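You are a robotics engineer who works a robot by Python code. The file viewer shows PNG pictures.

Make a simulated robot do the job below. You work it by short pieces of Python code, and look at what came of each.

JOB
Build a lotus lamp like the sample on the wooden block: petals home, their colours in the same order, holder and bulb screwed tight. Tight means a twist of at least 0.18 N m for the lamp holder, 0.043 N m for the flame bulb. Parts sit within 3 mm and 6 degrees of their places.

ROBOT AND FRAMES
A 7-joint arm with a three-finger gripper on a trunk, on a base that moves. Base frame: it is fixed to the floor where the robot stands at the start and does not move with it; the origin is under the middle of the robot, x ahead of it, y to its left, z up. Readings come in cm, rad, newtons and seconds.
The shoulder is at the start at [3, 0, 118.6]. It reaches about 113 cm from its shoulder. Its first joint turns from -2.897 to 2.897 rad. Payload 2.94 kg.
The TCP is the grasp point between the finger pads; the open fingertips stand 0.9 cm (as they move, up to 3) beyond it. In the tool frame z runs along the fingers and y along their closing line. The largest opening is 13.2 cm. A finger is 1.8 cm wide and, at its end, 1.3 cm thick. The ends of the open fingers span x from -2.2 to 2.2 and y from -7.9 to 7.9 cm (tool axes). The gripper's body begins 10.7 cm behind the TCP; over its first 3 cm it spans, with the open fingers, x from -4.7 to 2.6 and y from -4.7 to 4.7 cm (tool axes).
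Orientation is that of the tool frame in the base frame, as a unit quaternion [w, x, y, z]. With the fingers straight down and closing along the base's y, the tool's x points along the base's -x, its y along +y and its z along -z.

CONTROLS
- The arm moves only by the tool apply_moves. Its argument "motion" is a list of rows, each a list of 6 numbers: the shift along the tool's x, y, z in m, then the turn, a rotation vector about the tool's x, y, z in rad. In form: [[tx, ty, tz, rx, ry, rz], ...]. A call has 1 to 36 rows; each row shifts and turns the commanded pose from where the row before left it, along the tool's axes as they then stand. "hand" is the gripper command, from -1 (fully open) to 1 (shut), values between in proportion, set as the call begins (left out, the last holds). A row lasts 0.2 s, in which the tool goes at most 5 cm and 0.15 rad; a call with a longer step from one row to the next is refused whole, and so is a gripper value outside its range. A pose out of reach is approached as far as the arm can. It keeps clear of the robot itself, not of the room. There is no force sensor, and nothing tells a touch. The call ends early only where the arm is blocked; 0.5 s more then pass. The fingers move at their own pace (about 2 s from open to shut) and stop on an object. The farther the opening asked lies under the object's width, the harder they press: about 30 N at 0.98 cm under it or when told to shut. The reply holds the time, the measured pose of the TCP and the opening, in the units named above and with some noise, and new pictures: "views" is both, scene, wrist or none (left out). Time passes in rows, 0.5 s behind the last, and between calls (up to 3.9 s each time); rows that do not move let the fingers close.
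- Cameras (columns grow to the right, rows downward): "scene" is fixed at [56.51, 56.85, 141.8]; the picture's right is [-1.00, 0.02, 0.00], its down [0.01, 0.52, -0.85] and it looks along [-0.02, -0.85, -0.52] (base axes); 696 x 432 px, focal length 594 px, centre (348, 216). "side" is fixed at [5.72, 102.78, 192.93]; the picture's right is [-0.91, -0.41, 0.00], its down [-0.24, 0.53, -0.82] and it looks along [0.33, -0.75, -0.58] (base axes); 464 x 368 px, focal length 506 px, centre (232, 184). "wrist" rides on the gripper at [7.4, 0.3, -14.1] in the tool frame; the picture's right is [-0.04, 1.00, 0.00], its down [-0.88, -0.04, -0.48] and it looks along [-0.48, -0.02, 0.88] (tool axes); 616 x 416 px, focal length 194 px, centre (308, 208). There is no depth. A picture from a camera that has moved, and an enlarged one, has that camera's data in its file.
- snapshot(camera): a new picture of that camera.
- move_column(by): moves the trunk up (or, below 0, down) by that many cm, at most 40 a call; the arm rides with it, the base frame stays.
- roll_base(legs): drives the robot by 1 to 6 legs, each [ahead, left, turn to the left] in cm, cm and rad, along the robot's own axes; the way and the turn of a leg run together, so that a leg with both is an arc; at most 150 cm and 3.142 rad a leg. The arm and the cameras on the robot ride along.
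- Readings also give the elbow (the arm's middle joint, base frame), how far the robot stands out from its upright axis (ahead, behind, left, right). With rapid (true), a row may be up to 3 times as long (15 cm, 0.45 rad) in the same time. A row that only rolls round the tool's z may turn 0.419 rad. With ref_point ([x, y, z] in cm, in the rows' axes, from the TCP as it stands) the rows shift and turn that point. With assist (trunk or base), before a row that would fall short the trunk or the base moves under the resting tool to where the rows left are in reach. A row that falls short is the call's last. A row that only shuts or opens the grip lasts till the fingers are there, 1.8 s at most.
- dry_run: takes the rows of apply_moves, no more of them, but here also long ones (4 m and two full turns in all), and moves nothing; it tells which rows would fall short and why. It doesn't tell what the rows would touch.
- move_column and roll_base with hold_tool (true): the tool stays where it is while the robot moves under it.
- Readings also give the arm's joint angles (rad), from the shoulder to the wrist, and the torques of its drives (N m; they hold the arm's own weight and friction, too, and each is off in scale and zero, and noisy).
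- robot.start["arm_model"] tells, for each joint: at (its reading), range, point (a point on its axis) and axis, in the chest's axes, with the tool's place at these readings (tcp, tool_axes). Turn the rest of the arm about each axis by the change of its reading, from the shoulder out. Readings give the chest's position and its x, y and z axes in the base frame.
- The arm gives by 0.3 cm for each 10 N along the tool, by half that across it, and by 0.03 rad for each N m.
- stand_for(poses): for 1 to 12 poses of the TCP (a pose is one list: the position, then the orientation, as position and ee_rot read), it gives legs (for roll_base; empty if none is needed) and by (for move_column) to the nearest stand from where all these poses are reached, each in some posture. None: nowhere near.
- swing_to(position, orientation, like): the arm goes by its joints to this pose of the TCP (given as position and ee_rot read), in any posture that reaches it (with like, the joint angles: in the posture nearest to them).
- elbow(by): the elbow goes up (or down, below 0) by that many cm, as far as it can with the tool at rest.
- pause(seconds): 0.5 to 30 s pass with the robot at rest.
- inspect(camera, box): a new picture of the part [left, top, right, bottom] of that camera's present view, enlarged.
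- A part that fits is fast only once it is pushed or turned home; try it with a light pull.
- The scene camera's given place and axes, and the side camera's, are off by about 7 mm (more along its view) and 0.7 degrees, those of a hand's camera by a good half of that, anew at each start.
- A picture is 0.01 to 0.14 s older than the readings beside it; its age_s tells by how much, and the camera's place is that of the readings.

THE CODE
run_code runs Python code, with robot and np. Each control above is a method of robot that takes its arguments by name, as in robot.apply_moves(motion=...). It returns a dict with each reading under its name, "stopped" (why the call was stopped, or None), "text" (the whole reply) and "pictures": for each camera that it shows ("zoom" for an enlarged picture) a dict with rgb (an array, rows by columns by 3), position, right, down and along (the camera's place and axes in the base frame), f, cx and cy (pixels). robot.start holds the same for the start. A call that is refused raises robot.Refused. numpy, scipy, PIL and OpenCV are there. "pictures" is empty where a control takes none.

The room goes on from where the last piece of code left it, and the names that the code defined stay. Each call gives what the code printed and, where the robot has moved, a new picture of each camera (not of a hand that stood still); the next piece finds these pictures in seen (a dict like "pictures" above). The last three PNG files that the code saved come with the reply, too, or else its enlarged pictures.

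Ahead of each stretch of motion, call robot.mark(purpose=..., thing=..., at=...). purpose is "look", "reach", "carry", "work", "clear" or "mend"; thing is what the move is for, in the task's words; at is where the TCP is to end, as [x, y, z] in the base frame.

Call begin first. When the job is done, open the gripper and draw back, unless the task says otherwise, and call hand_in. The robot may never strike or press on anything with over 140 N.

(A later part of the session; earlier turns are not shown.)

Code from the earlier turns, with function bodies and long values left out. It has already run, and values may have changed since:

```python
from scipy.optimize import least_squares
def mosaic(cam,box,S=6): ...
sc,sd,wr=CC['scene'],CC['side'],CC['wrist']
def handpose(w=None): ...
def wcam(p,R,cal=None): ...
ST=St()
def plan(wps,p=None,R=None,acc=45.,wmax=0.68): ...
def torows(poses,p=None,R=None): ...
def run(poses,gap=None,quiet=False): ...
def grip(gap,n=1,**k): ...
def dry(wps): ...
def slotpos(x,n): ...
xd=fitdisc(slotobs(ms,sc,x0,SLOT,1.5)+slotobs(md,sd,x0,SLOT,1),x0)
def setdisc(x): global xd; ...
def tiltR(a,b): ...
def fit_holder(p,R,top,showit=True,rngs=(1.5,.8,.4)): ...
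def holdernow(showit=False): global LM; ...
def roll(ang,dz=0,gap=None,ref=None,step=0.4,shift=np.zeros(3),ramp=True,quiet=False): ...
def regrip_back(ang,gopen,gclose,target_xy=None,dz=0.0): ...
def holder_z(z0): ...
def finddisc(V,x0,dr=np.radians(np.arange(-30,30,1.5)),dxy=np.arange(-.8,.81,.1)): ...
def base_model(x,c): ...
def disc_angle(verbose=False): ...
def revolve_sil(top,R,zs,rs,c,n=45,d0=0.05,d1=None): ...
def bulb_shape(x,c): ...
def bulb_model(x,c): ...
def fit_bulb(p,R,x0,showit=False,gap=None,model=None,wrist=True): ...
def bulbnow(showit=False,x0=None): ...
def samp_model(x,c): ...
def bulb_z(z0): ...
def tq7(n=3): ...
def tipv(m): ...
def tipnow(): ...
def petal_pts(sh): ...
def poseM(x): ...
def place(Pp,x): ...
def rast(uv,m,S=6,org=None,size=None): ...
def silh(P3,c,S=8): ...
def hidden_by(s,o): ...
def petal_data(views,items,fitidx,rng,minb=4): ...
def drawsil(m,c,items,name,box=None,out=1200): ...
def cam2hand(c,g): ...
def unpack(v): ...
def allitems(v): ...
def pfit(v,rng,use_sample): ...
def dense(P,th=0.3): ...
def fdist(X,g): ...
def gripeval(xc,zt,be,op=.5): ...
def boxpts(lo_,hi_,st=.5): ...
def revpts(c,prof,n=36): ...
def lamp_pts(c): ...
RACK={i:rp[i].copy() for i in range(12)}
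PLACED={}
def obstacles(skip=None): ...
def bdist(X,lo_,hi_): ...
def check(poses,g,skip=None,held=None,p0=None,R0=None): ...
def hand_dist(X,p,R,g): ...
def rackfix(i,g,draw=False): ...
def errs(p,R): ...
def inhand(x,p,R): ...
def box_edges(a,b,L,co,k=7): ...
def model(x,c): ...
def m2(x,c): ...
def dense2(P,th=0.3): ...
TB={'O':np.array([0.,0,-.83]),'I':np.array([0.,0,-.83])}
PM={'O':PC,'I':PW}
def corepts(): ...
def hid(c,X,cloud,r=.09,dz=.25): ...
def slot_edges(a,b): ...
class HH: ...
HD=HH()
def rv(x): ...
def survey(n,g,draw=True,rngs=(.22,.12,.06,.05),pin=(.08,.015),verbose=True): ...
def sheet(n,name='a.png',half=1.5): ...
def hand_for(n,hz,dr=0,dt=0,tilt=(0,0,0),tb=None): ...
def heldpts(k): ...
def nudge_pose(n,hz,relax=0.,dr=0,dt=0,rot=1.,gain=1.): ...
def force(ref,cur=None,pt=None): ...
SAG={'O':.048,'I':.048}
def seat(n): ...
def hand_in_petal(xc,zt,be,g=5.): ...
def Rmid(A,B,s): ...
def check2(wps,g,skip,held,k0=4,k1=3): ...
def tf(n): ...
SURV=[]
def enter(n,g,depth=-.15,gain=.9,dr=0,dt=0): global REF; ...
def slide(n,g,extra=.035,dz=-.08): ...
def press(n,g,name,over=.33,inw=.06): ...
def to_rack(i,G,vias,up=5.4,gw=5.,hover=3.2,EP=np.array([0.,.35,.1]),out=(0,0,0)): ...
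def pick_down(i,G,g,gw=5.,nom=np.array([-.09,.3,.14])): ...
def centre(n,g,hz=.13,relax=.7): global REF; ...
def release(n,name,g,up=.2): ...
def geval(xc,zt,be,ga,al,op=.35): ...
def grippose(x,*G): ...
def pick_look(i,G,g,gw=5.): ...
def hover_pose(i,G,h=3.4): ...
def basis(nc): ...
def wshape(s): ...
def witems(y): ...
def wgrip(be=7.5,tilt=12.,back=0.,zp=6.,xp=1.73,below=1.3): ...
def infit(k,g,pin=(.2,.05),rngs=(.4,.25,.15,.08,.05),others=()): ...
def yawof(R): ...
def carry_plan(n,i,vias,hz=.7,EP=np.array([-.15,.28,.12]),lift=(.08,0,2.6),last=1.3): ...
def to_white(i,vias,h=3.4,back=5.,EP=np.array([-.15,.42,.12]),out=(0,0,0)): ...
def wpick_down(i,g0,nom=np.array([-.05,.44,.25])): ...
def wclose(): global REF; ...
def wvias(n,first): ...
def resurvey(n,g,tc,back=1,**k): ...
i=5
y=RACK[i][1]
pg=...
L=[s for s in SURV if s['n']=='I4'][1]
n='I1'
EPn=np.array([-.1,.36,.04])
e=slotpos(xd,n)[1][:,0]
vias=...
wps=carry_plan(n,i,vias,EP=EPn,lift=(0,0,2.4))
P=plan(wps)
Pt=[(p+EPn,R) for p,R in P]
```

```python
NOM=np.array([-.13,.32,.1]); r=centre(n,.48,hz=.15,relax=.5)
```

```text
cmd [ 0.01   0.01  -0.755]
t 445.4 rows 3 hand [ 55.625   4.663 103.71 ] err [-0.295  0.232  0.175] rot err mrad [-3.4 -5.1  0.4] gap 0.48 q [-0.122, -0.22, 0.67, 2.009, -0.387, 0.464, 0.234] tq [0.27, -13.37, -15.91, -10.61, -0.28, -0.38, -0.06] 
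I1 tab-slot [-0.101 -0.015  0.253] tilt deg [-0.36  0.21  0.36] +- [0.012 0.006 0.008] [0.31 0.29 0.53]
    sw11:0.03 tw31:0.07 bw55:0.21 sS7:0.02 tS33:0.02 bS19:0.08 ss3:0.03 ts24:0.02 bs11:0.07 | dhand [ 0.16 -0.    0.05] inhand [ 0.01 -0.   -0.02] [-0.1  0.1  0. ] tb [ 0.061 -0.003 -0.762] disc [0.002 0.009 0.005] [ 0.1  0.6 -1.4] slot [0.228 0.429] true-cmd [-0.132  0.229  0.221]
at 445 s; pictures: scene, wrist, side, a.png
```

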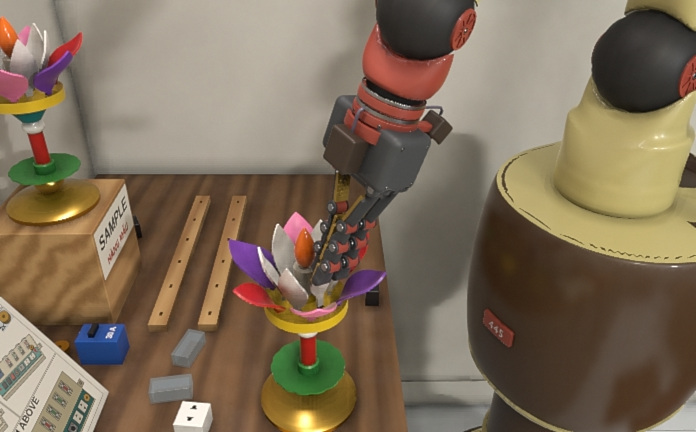

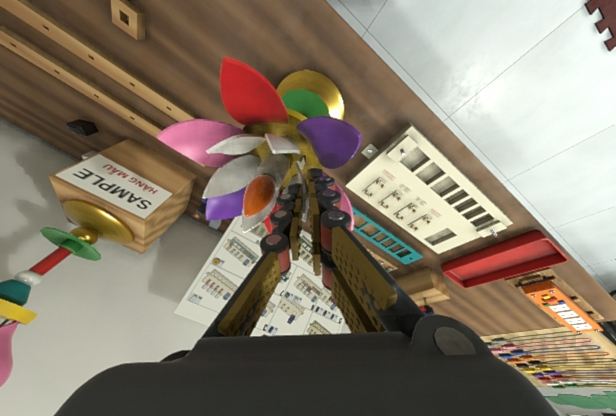

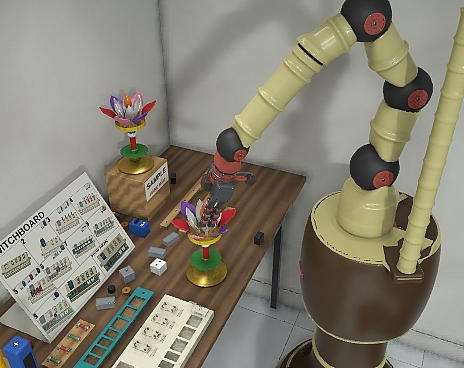

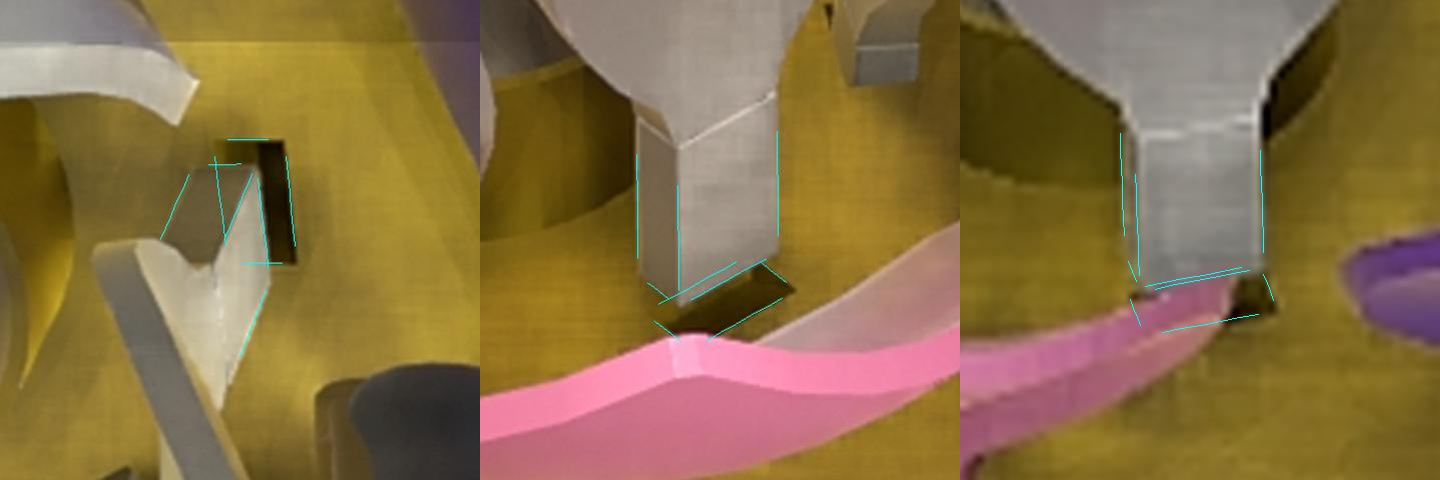

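```python
r,F=enter(n,.48,depth=-.14,gain=.8)
```

```text
cmd [-0.062  0.055 -0.392]
t 446.6 rows 3 hand [ 55.454   4.707 103.246] err [-0.405  0.222  0.104] rot err mrad [-7.6 -8.5  0.8] gap 0.48 q [-0.131, -0.22, 0.681, 2.007, -0.407, 0.459, 0.26] tq [-0.68, -14.32, -15.17, -9.66, -0.12, -0.41, -0.04] 
I1 tab-slot [ 0.023  0.01  -0.202] tilt deg [-0.87  0.15  0.32] +- [0.017 0.011 0.025] [0.36 0.32 0.57]
    sw5:0.02 tw16:0.08 bw57:0.19 sS6:0.01 tS17:0.02 bS19:0.07 ss3:0.04 ts13:0.02 bs11:0.05 | dhand [0.19 0.04 0.03] inhand [-0. -0.  0.] [-0.3 -0.5  0.1] tb [ 0.059 -0.002 -0.764] disc [-0.003 -0.006 -0.012] [-0.9 -0.5  1.2] slot [0.228 0.435] true-cmd [-0.212  0.257  0.132]
force r,t,z [1.9 0.8 0.5]
at 447 s; pictures: scene, wrist, side, a.png
```

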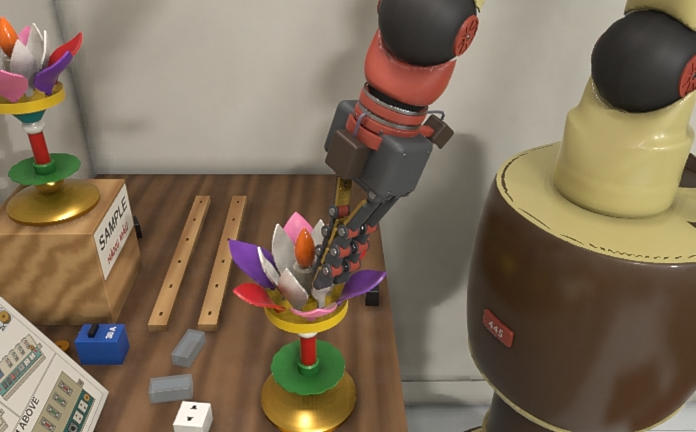

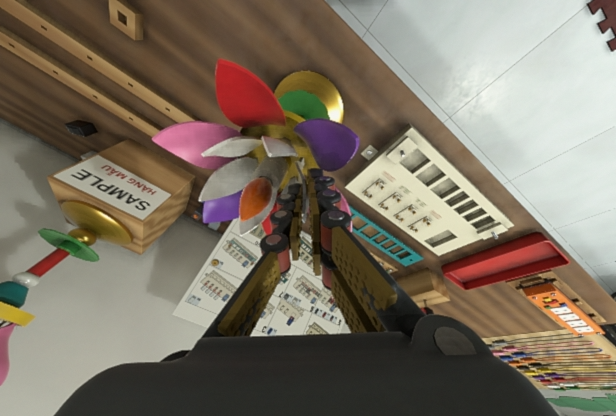

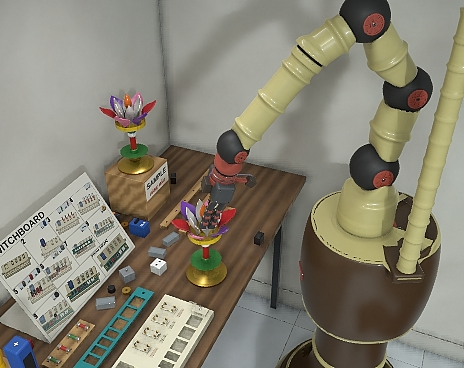

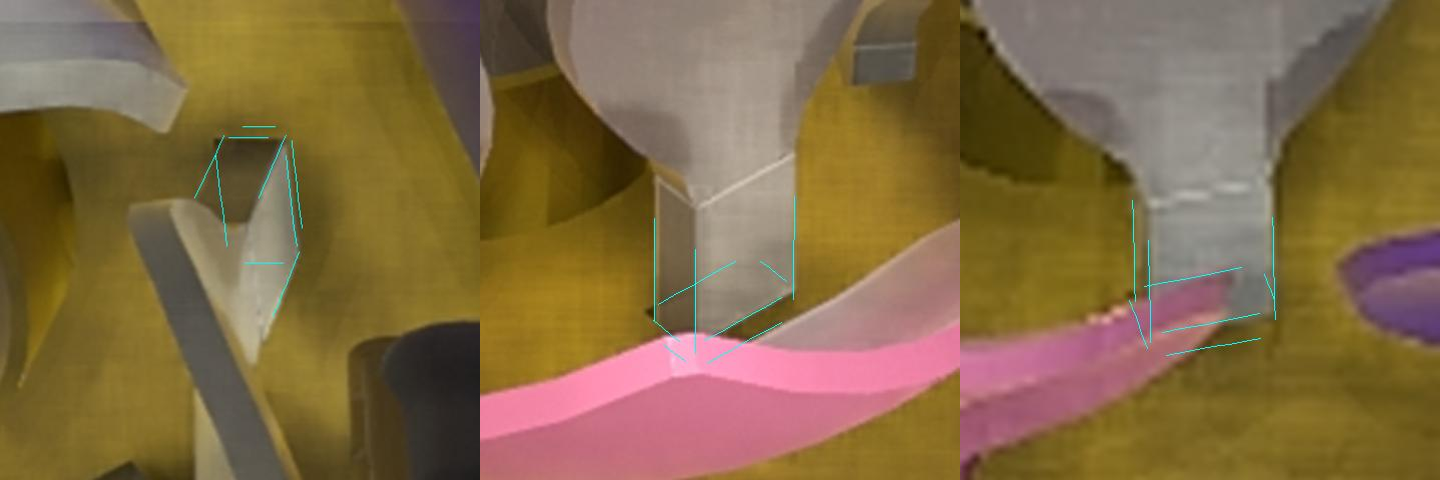

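```python
r,F=press(n,.48,'white',over=.28,inw=0.02)
```

```text
force r,t,z [1.9 0.8 0.5]
t 447.6 rows 5 hand [ 55.714   4.703 102.401] err [-0.198  0.256  0.336] rot err mrad [-6.5 -2.5 -1.9] gap 0.48 q [-0.126, -0.204, 0.691, 1.998, -0.412, 0.445, 0.265] tq [0.57, -12.39, -13.92, -9.34, -0.3, -0.7, -0.04] 
I1 tab-slot [-0.021 -0.008 -1.103] tilt deg [-1.59 -0.73 -1.39] +- [0.026 0.04  0.028] [0.62 0.35 0.77]
    sw9:0.07 bw52:0.18 sS9:0.03 bS19:0.11 ss4:0.06 bs10:0.06 | dhand [-0.01  0.01 -0.01] inhand [-0.07 -0.    0.  ] [-0.3 -0.6  2. ] tb [ 0.062 -0.    -0.764] disc [0.004 0.039 0.008] [ 0.2  1.3 -1.3] slot [0.214 0.412] true-cmd [-0.213  0.262  0.331]
force r,t,z [-0.7 -1.4 -4.6]
at 448 s; pictures: scene, wrist, side, a.png
```

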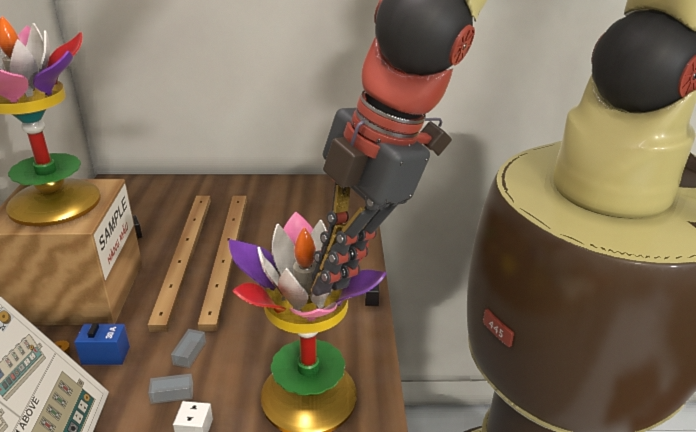

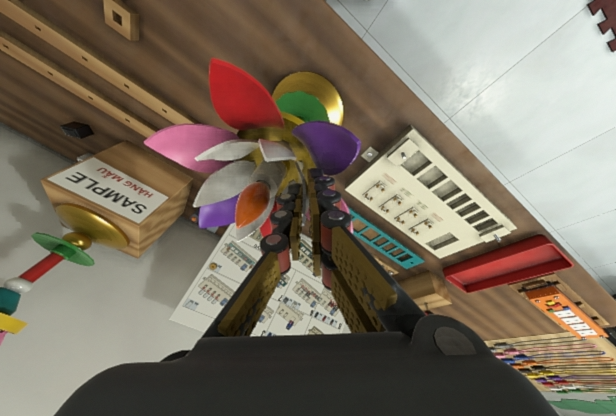

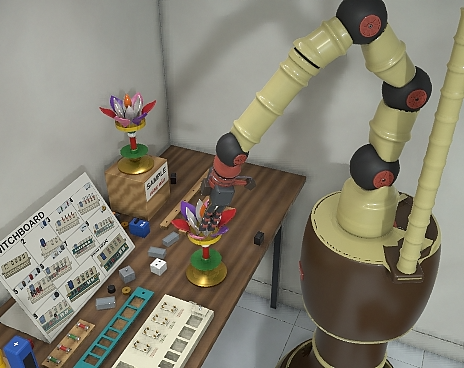

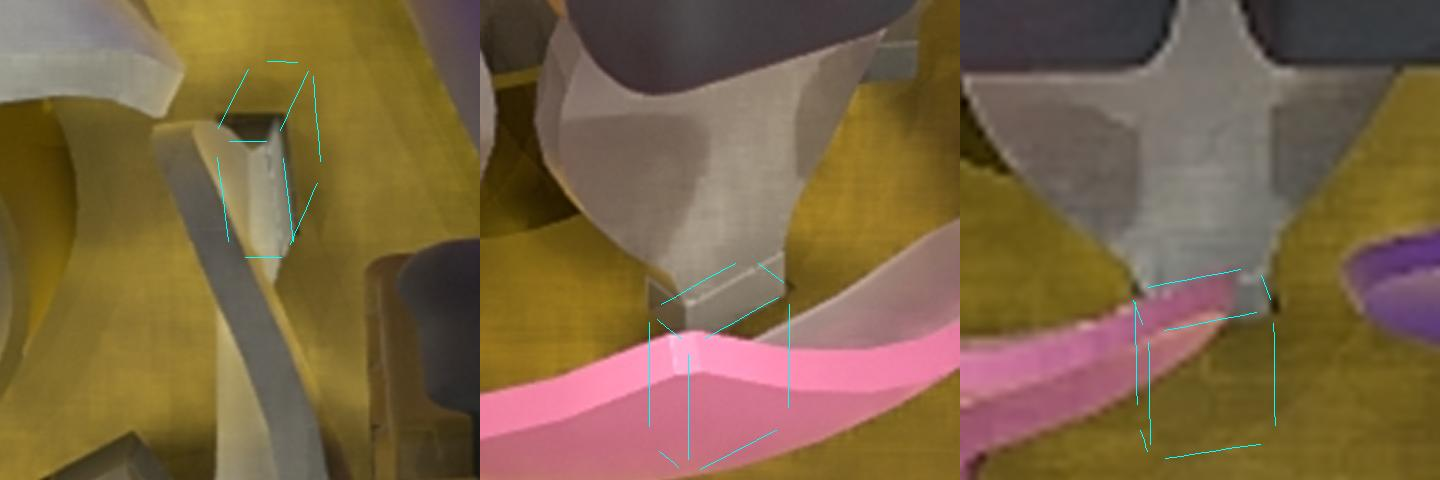

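```python
xs=xd.copy()
r=release(n,'white',1.6); print(xd.round(3)); setdisc(xs)
```

```text
t 448.6 rows 2 hand [ 55.707   4.681 102.429] err [-0.175  0.24   0.165] rot err mrad [-7.8 -2.9 -1.6] gap 1.58 q [-0.127, -0.208, 0.691, 2.0, -0.414, 0.447, 0.267] tq [0.36, -14.51, -15.92, -9.56, -0.28, -0.41, -0.04] 
I1 tab-slot [-0.076  0.06  -1.044] tilt deg [ 0.6   4.11 -0.31] +- [0.023 0.042 0.035] [0.61 0.28 0.61]
    sw5:0.03 bw107:0.12 sS7:0.02 bS15:0.12 ss3:0.03 | dhand [0.05 0.   0.  ] inhand [0.08 0.   0.03] [0.4 0.6 0.2] tb [ 0.062  0.    -0.764] disc [0.    0.022 0.002] [ 0.2  0.2 -1.9] slot [0.223 0.418] true-cmd [-0.125  0.241  0.166]
[58.716  1.304 95.846  0.     0.002  0.69 ]
at 449 s; pictures: scene, wrist, side, a.png
```

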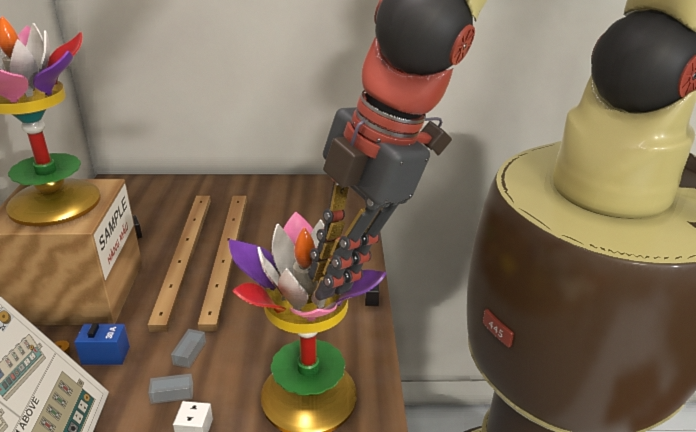

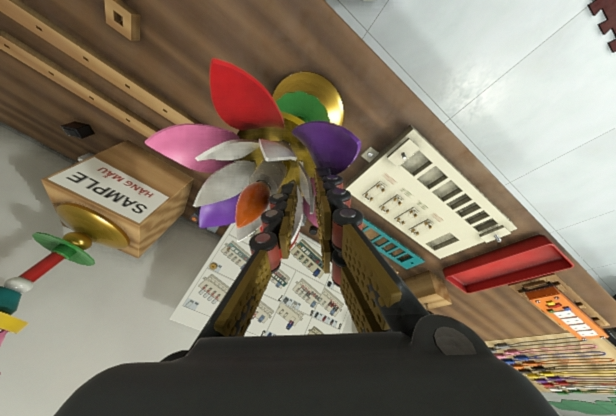

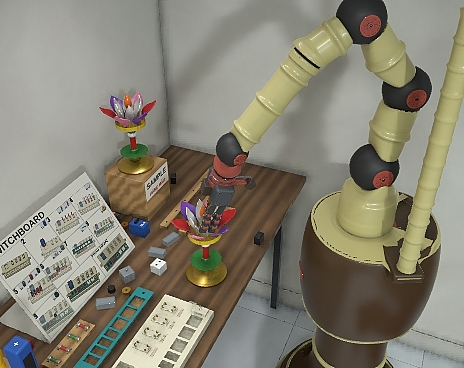

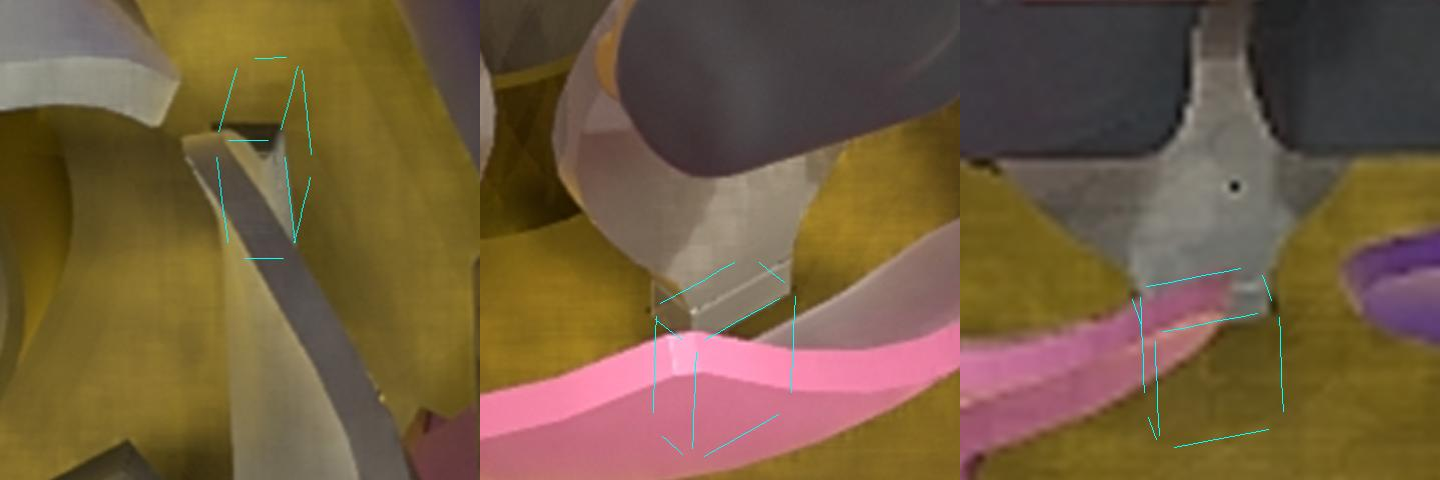

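```python
up=np.array([0,0,1.])+ST.R[:,1]*[.16,.16,0]
p1=ST.p+up*5+ST.R[:,1]*[.5,.5,0]; pe=np.array([49.5,5.0,117.])
wps=[(p1,None,10,1.2),(pe,None,14)]
P=plan(wps); tc=np.array([-.14,.25,.16]); Pt=[(p+tc,R) for p,R in P]
print(np.array([p for p,R in P]).round(1))
RACK_EMPTY=True
check(Pt[:4],1.6,None,None,ST.p+tc,ST.R); 
for k in (4,5,6): check(Pt[k:],13.2,None,None,*Pt[k-1])
dry(wps)
```

```text
[[ 55.7   4.6 103.1]
 [ 55.5   5.  105.1]
 [ 55.1   5.4 107. ]
 [ 54.    5.4 109.2]
 [ 52.6   5.3 111.6]
 [ 51.2   5.1 114.1]
 [ 49.9   5.  116.2]
 [ 49.5   5.  117. ]]
clear (fingers, body, held) {'lamp': [0.99, 5.35], 'O1': [1.28, 8.53], 'O2': [0.87, 6.75], 'I2': [2.0, 6.15], 'I0': [1.79, 8.0], 'I1': [0.18, 6.33]}
clear (fingers, body, held) {}
clear (fingers, body, held) {}
clear (fingers, body, held) {}
8 every row is in reach
at 449 s; pictures: scene, wrist, side
```

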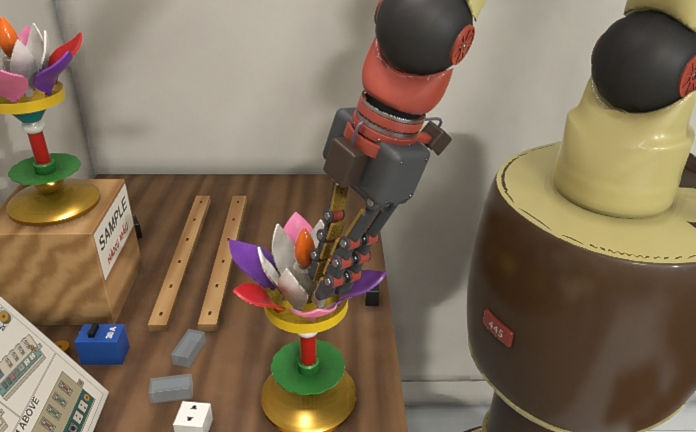

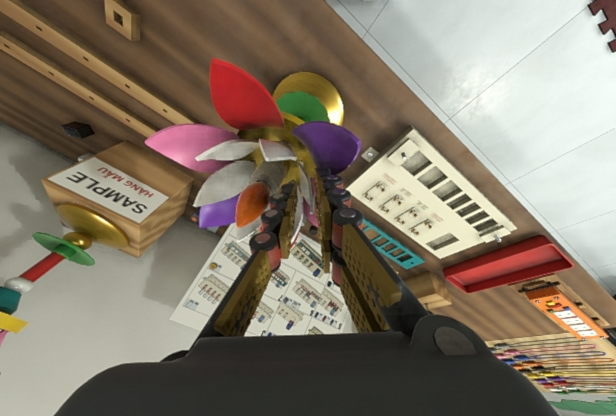

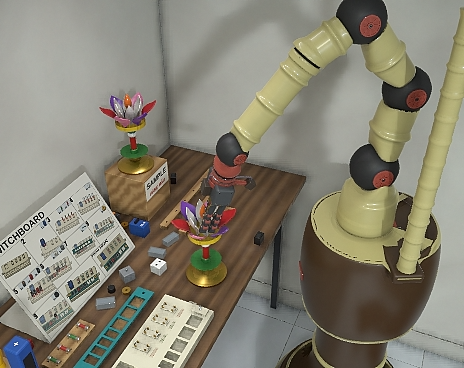

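```python
X=obstacles()['I1']; X2=obstacles()['O2']
for o in (.3,.5,.8,1.1):
    p1=ST.p+up*5+ST.R[:,1]*[o,o,0]
    print(o,[round(hand_dist(X,ST.p+tc+(p1-ST.p)*s,ST.R,1.6)[0],2) for s in np.linspace(0,.7,8)],round(min(hand_dist(X2,ST.p+tc+(p1-ST.p)*s,ST.R,1.6)[0] for s in np.linspace(0,.7,8)),2))
```

```text
0.3 [np.float64(0.15), np.float64(0.15), np.float64(0.15), np.float64(0.17), np.float64(0.22), np.float64(0.28), np.float64(0.34), np.float64(0.4)] 0.39
0.5 [np.float64(0.15), np.float64(0.17), np.float64(0.19), np.float64(0.23), np.float64(0.3), np.float64(0.38), np.float64(0.45), np.float64(0.54)] 0.39
0.8 [np.float64(0.15), np.float64(0.19), np.float64(0.24), np.float64(0.31), np.float64(0.42), np.float64(0.53), np.float64(0.63), np.float64(0.63)] 0.39
1.1 [np.float64(0.15), np.float64(0.22), np.float64(0.3), np.float64(0.4), np.float64(0.54), np.float64(0.58), np.float64(0.49), np.float64(0.46)] 0.39
at 449 s; pictures: none, as the robot has not moved
```

```python
p1=ST.p+up*5+ST.R[:,1]*[.75,.75,0]
wps=[(p1,None,10,1.2),(pe,None,13)]; P=plan(wps); print(np.array([p for p,R in P]).round(1))
robot.mark(purpose='clear',thing='lotus lamp',at=[float(v) for v in pe])
run(P[:4]); r_=robot.apply_moves(motion=torows(P[4:]+[P[-1]]),hand=-1,views='none'); ST.p,ST.R=P[-1][0].copy(),P[-1][1].copy(); print(r_['text'])
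```

```text
[[ 55.8   4.6 103. ]
 [ 55.4   5.  104.7]
 [ 55.1   5.5 106.4]
 [ 54.4   5.6 108.3]
 [ 53.2   5.4 110.4]
 [ 52.1   5.3 112.4]
 [ 50.9   5.2 114.5]
 [ 49.9   5.  116.3]
 [ 49.5   5.  117. ]]
t 449.8 rows 4 hand [ 54.213   5.961 108.44 ] err [-0.169  0.373  0.132] rot err mrad [-8.1 -5.1  0.7] gap 1.58 q [-0.176, -0.274, 0.602, 2.016, -0.34, 0.59, 0.225] tq [0.3, -12.72, -15.23, -11.03, -0.28, -0.34, -0.08] 
time: 451.4
position: [49.16, 5.71, 117.14]
ee_rot: [0.138, -0.322, 0.935, -0.055]
finger_gap: 11.31
joint angles: [-0.253, -0.429, 0.483, 2.075, -0.279, 0.81, 0.213]
joint torques: [0.27, -8.29, -13.64, -12.69, -0.47, -0.27, 0.03]
elbow: [12.74, -18.27, 161.2]
joints allow a turn about the tool's z of: [2.793, -3.142]
trunk travel left (down, up): [-25.0, 29.0]
robot x, y, heading: [13.25, -17.07, 0.449]
stands out: [45.0, 27.0, 27.6, 27.3]
chest position: [13.15, -16.81, 118.78]
chest axes: [[0.9002, 0.4354, -0.002], [-0.4354, 0.9002, -0.0012], [0.0013, 0.0019, 1.0]]
at 451 s; pictures: scene, wrist, side
```

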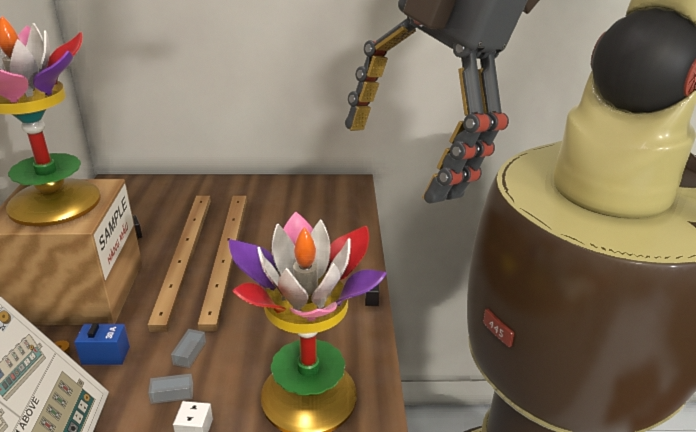

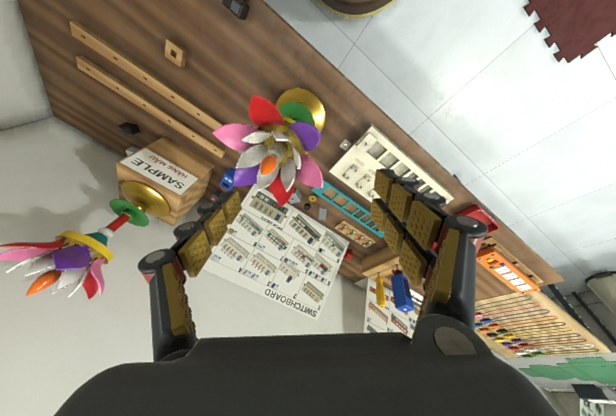

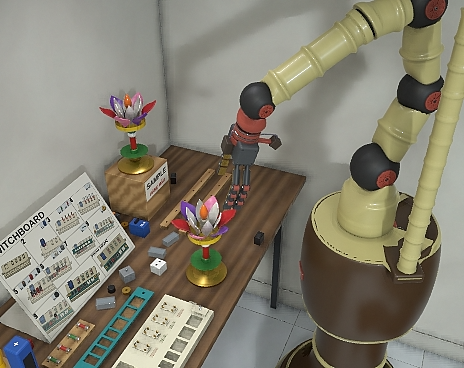

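```python
from PIL import Image
def zi(cam,box): return robot.inspect(camera=cam,box=box)['pictures']['zoom']['rgb']
def row(ims,H=800):
    ims=[np.array(Image.fromarray(a.astype(np.uint8)).resize((int(a.shape[1]*H/a.shape[0]),H),Image.LANCZOS)) for a in ims]; return np.concatenate(ims,1)
Image.fromarray(row([zi('scene',[222,200,394,432]),zi('scene',[0,10,110,230])])).save('a.png')
Image.fromarray(row([zi('side',[168,188,246,292]),zi('side',[92,84,166,182])])).save('b.png')
Image.fromarray(row([zi('wrist',[205,80,335,210]),zi('wrist',[0,175,175,310])],700)).save('c.png')
```

```text
at 452 s; pictures: none, as the robot has not moved
```

View /tmp/a.png

```text
The path /tmp/a.png does not exist. Please provide a valid path.
```

```python
import os
print(os.getcwd(), os.listdir('.'))
for nm in 'abc':
    im=Image.open(nm+'.png'); im.load(); print(im.size); im.save('final_'+nm+'.png')
```

```text
/workdir/runs/start0 ['now.json', '.link', '.new', 'a.png', '.mark', 'c.png', 'tmp.jpg', '.shown', 'd.png', 'e.png', 'printed.txt', 'pics', 'b.png']
(2576, 800)
(2016, 800)
(2072, 700)
at 452 s; pictures: none, as the robot has not moved
```

View /workdir/runs/start0/final_a.png

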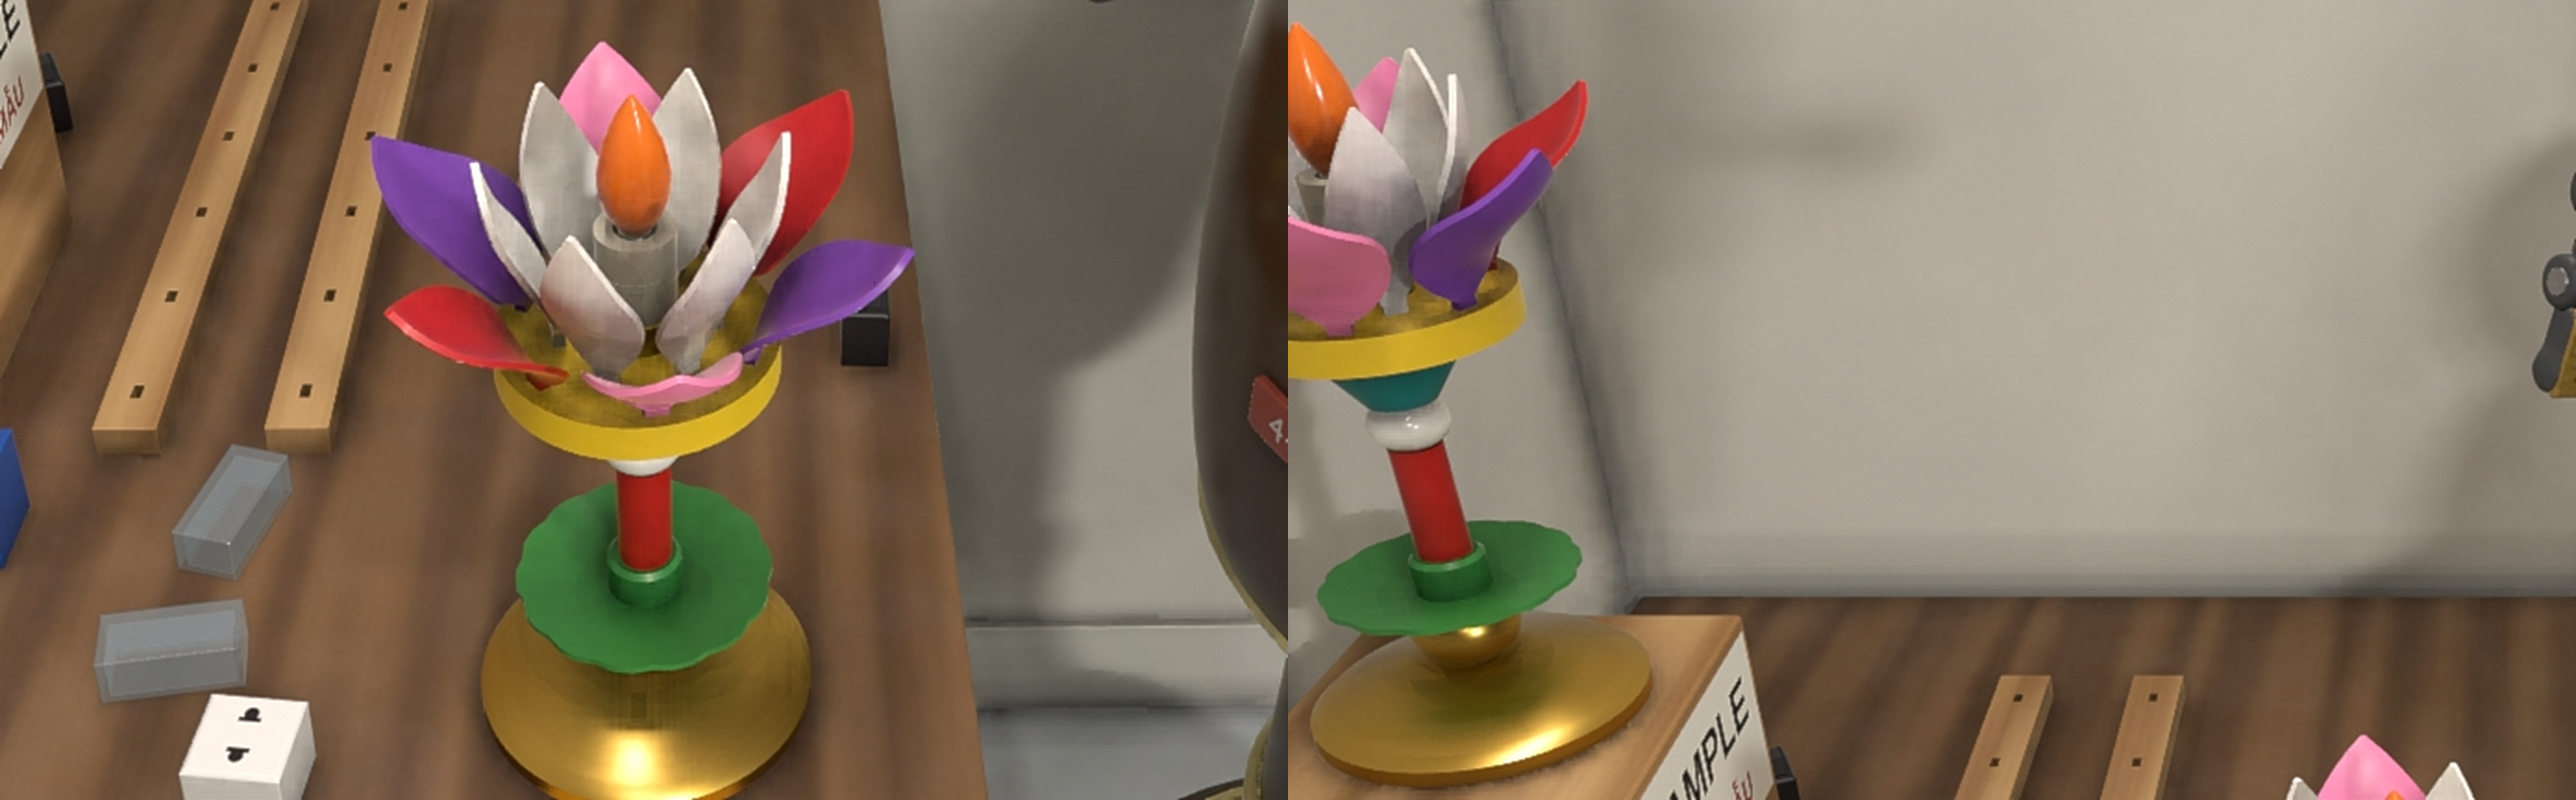

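View /workdir/runs/start0/final_b.png

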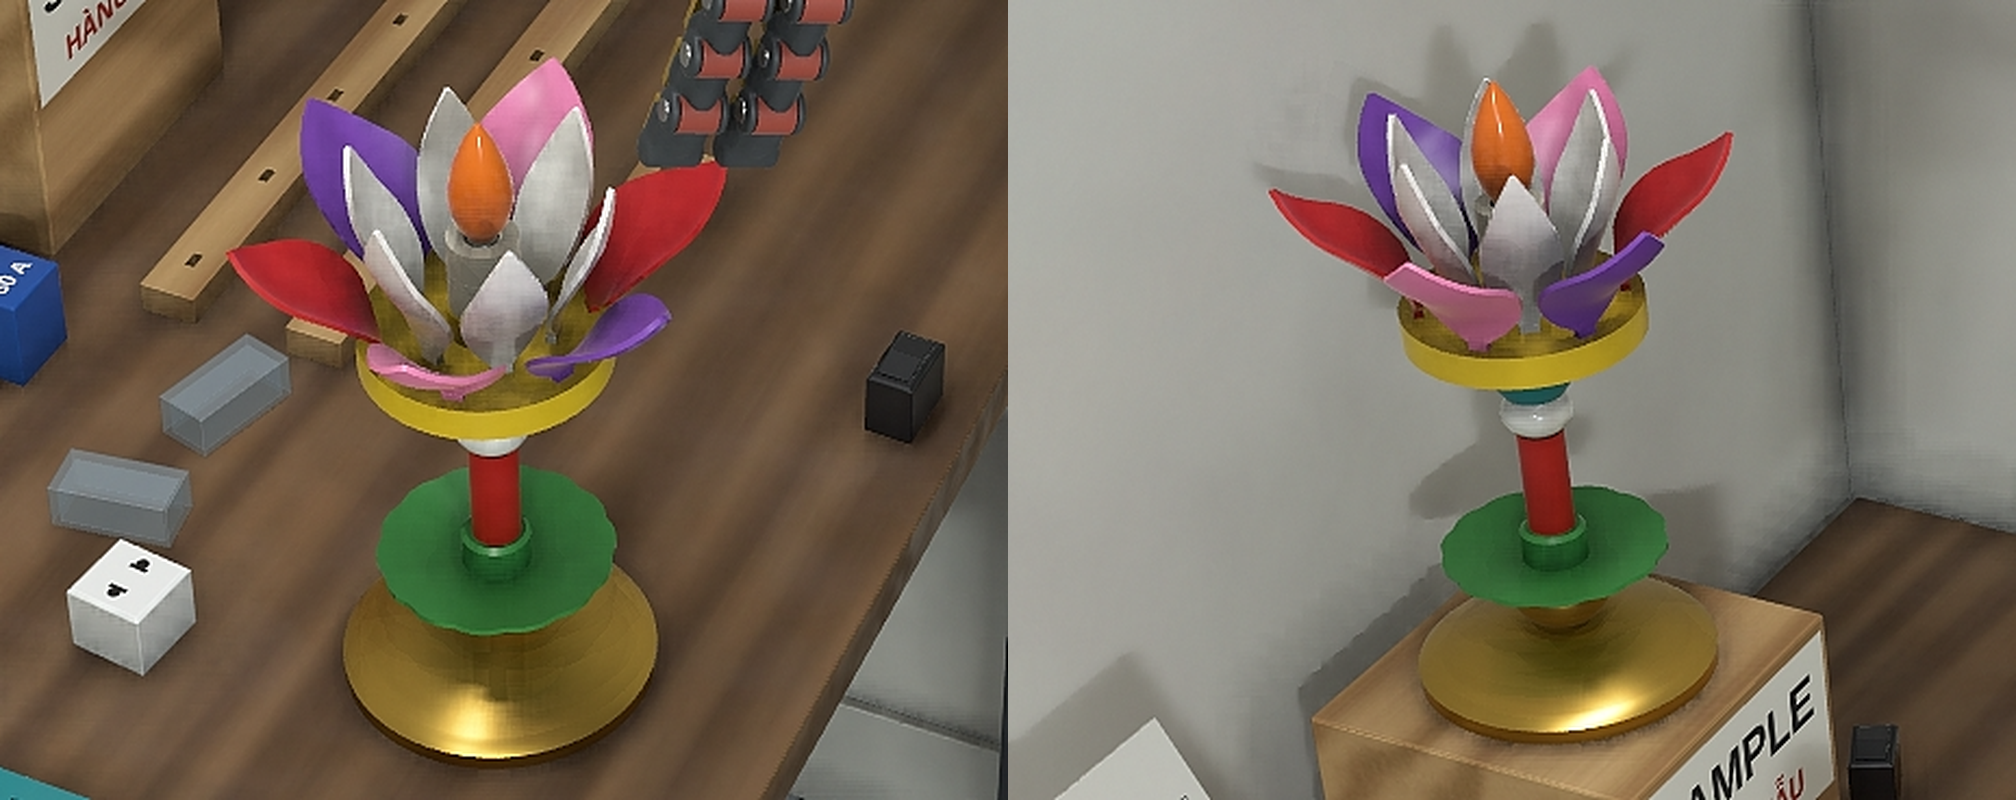

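View /workdir/runs/start0/final_c.png

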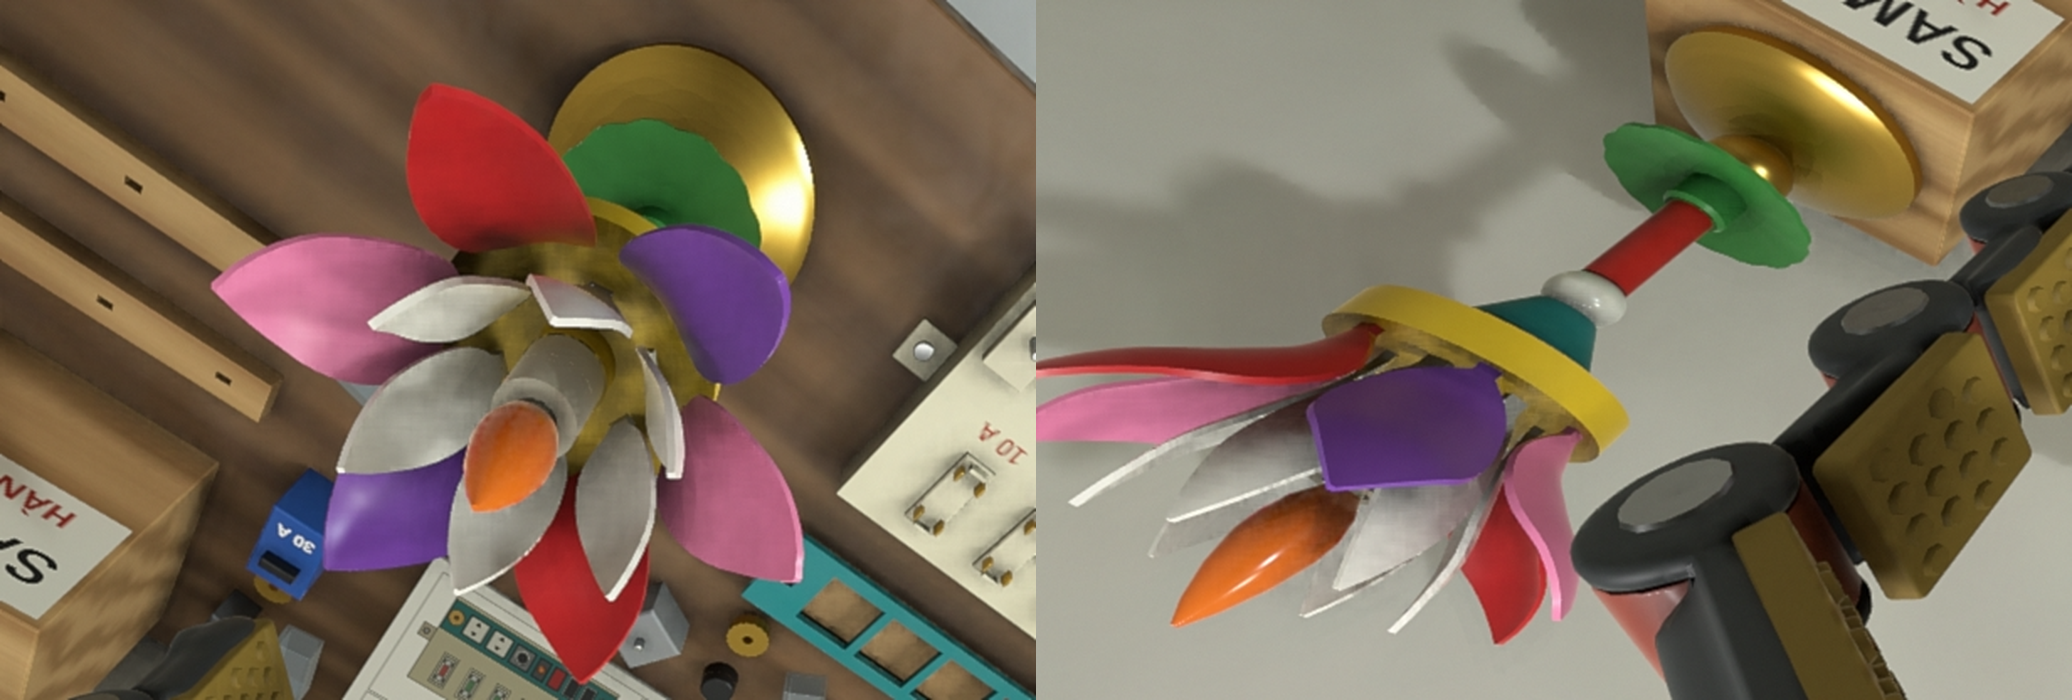

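```python
TB['I']=np.array([0.068,0,-0.785])
names=[f'O{k}' for k in range(6)]+[f'I{k}' for k in range(6)]
def ppose(n,y):
    p,R=slotpos(xd,n); A=R@rv(np.array(y[3:6])); a=p+R@np.array(y[:3])-A@TB[n[0]]; return a,A
def ppts(n,y): a,A=ppose(n,y); return PM[n[0]]@A.T+a
Y={n:np.array([-.022,0,-.99,0,SAG[n[0]],0]) for n in names}
p_,R_=handpose(); cw=wcam(p_,R_)
allp=np.concatenate([ppts(n,Y[n]).reshape(-1,3) for n in names]); V=[]
for nm,c in (('scene',sc),('side',sd)):
    u=c.proj(allp); box=[np.floor(u[:,0].min()-5),np.floor(u[:,1].min()-5),np.ceil(u[:,0].max()+5),np.ceil(u[:,1].max()+5)]
    V.append((mosaic(nm,box),c,None))
pri=np.array([.05,.05,.3,.05,.05,.05])
for rng in (.25,.12,.08):
    items=[ppts(n,Y[n]) for n in names]
    for k,n in enumerate(names):
        D=petal_data(V,items,[k],rng); y0=np.array([-.022,0,-.99,0,SAG[n[0]],0])
        f=lambda y:np.concatenate([((c.proj(ppts(n,y).reshape(-1,3)[idx])-e)*nn).sum(1)*w*.5 for c,_,idx,e,nn,w in D]+[(y-y0)/pri])
        o=least_squares(f,Y[n],loss='soft_l1',x_scale=pri); Y[n]=o.x
        if rng==.08: print(n,PLACED[n],'dr,dt,depth',o.x[:3].round(2),'tilt',np.degrees(o.x[3:]).round(1),'total',np.degrees(np.linalg.norm(o.x[3:])).round(1),len(o.fun))
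drawsil(V[0][0],sc,[ppts(n,Y[n]) for n in names],'fit_scene.png',out=1300)
s0=robot.start['pictures']; 
a0=s0['side']['rgb']; a1=robot.snapshot(camera='side')['pictures']['side']['rgb']; b0=s0['scene']['rgb']; b1=robot.snapshot(camera='scene')['pictures']['scene']['rgb']
Image.fromarray(np.concatenate([a0,a1],1).astype(np.uint8)).resize((1856,736),Image.LANCZOS).save('cmp_side.png')
Image.fromarray(np.concatenate([b0,b1],1).astype(np.uint8)).resize((2088,648),Image.LANCZOS).save('cmp_scene.png')
```

```text
O0 red dr,dt,depth [ 0.01  0.08 -0.86] tilt [-1.4  3.7 -0. ] total 3.9 237
O1 pink dr,dt,depth [ 0.03  0.05 -1.01] tilt [0.3 2.9 0. ] total 3.0 231
O2 purple dr,dt,depth [-0.01 -0.06 -0.93] tilt [0.1 3.8 0.1] total 3.8 246
O3 red dr,dt,depth [-0.01 -0.01 -0.99] tilt [0.2 4.  0.4] total 4.0 138
O4 pink dr,dt,depth [-0.   -0.06 -0.98] tilt [-0.8  3.1 -2.6] total 4.2 101
O5 purple dr,dt,depth [-0.01  0.01 -0.96] tilt [-0.3  3.6 -0.5] total 3.7 146
I0 white dr,dt,depth [ 0.02  0.04 -0.98] tilt [ 0.2  3.6 -0. ] total 3.6 226
I1 white dr,dt,depth [-0.02 -0.04 -0.99] tilt [ 0.   4.  -0.2] total 4.0 190
I2 white dr,dt,depth [-0.02  0.06 -1.03] tilt [0.5 4.  0.1] total 4.1 240
I3 white dr,dt,depth [-0.04  0.01 -0.96] tilt [-0.3  4.3 -1. ] total 4.4 152
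I4 white dr,dt,depth [-0.06 -0.   -0.98] tilt [ 0.4  4.5 -0. ] total 4.5 179
I5 white dr,dt,depth [-0.04 -0.01 -0.98] tilt [ 0.3  4.  -0.2] total 4.0 218
at 452 s; pictures: fit_scene.png, cmp_side.png
```

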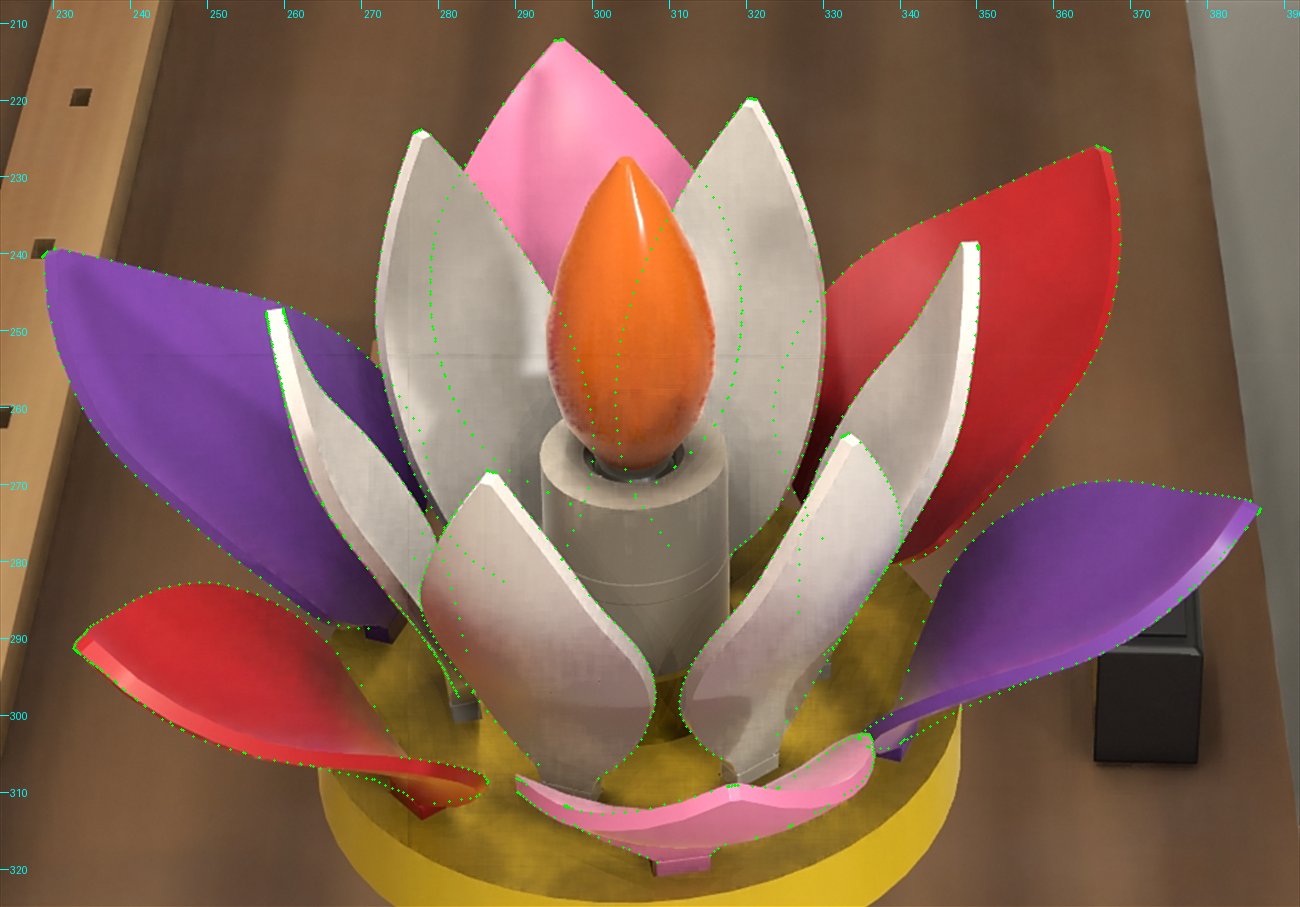

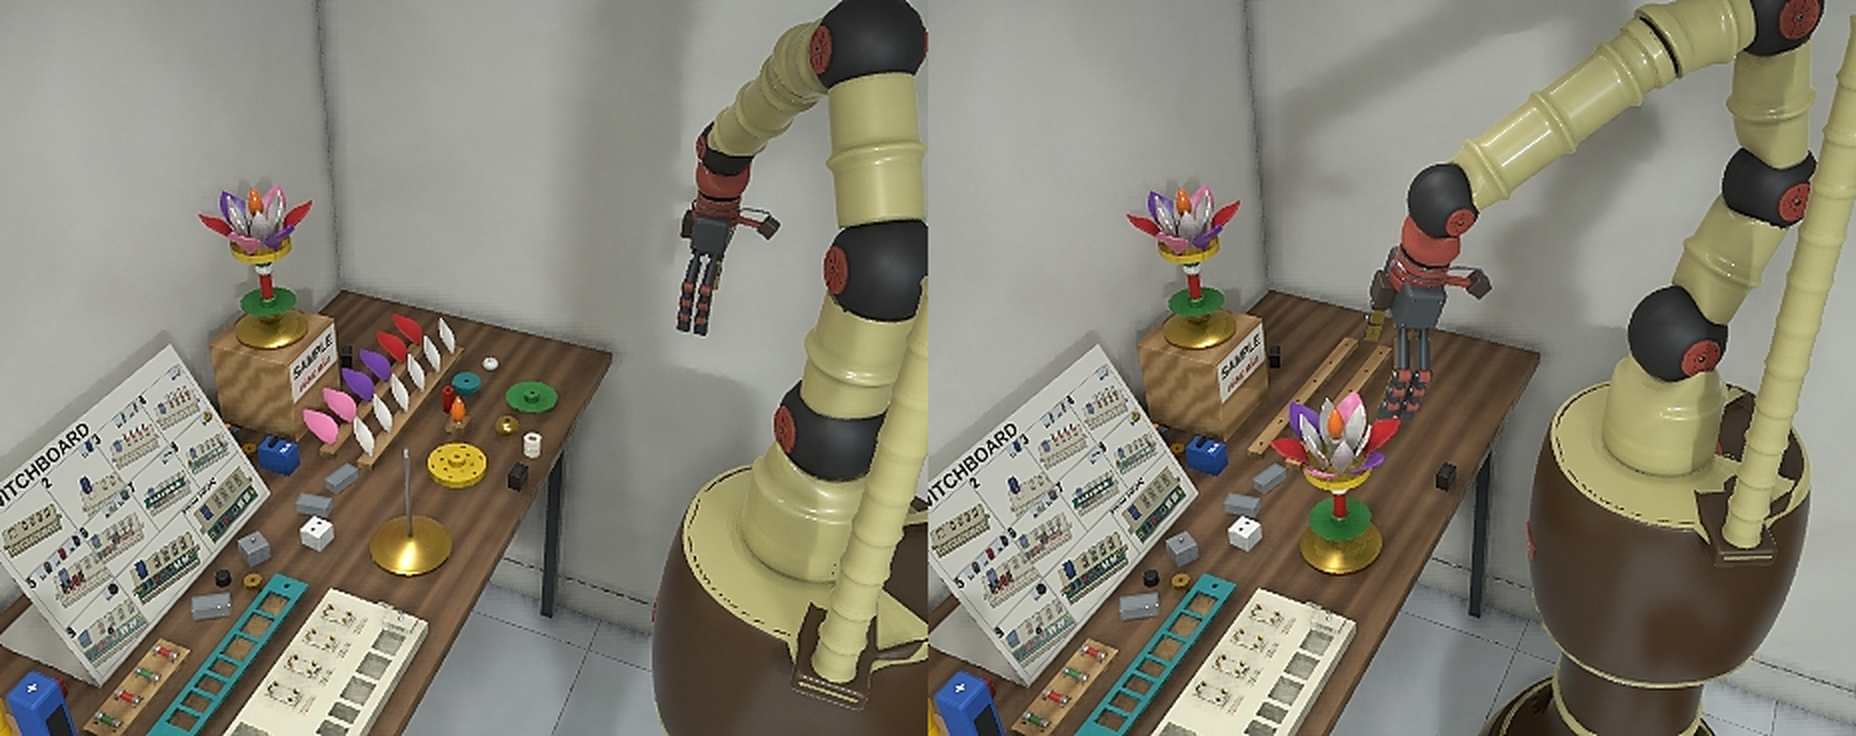

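```python
from PIL import ImageDraw
tiles=[]
for n,(nm,c) in [('O0',('scene',sc)),('O1',('scene',sc)),('O2',('scene',sc)),('O5',('scene',sc))]:
    p,R=slotpos(xd,n); u=c.proj(p[None])[0]; box=[np.floor(u[0]-9),np.floor(u[1]-10),np.floor(u[0]-9)+18,np.floor(u[1]-10)+18]
    m=mosaic(nm,box); k=480/18; im=Image.fromarray(m['rgb']).resize((480,480),Image.BICUBIC); d=ImageDraw.Draw(im)
    for z,col in ((0,(0,255,255)),(.3,(0,255,0))):
        q=np.array([[.22+z*.06,-.4,z],[.22+z*.06,.4,z],[-.18+z*.06,.4,z]])@R.T+p; uu=(c.proj(q)-box[:2])*k
        for a in uu: d.ellipse([a[0]-2,a[1]-2,a[0]+2,a[1]+2],fill=col)
    d.text((5,5),n,fill=(255,255,255)); tiles.append(np.array(im))
Image.fromarray(np.concatenate(tiles,1)).save('tabs.png')
```

```text
at 452 s; pictures: tabs.png
```

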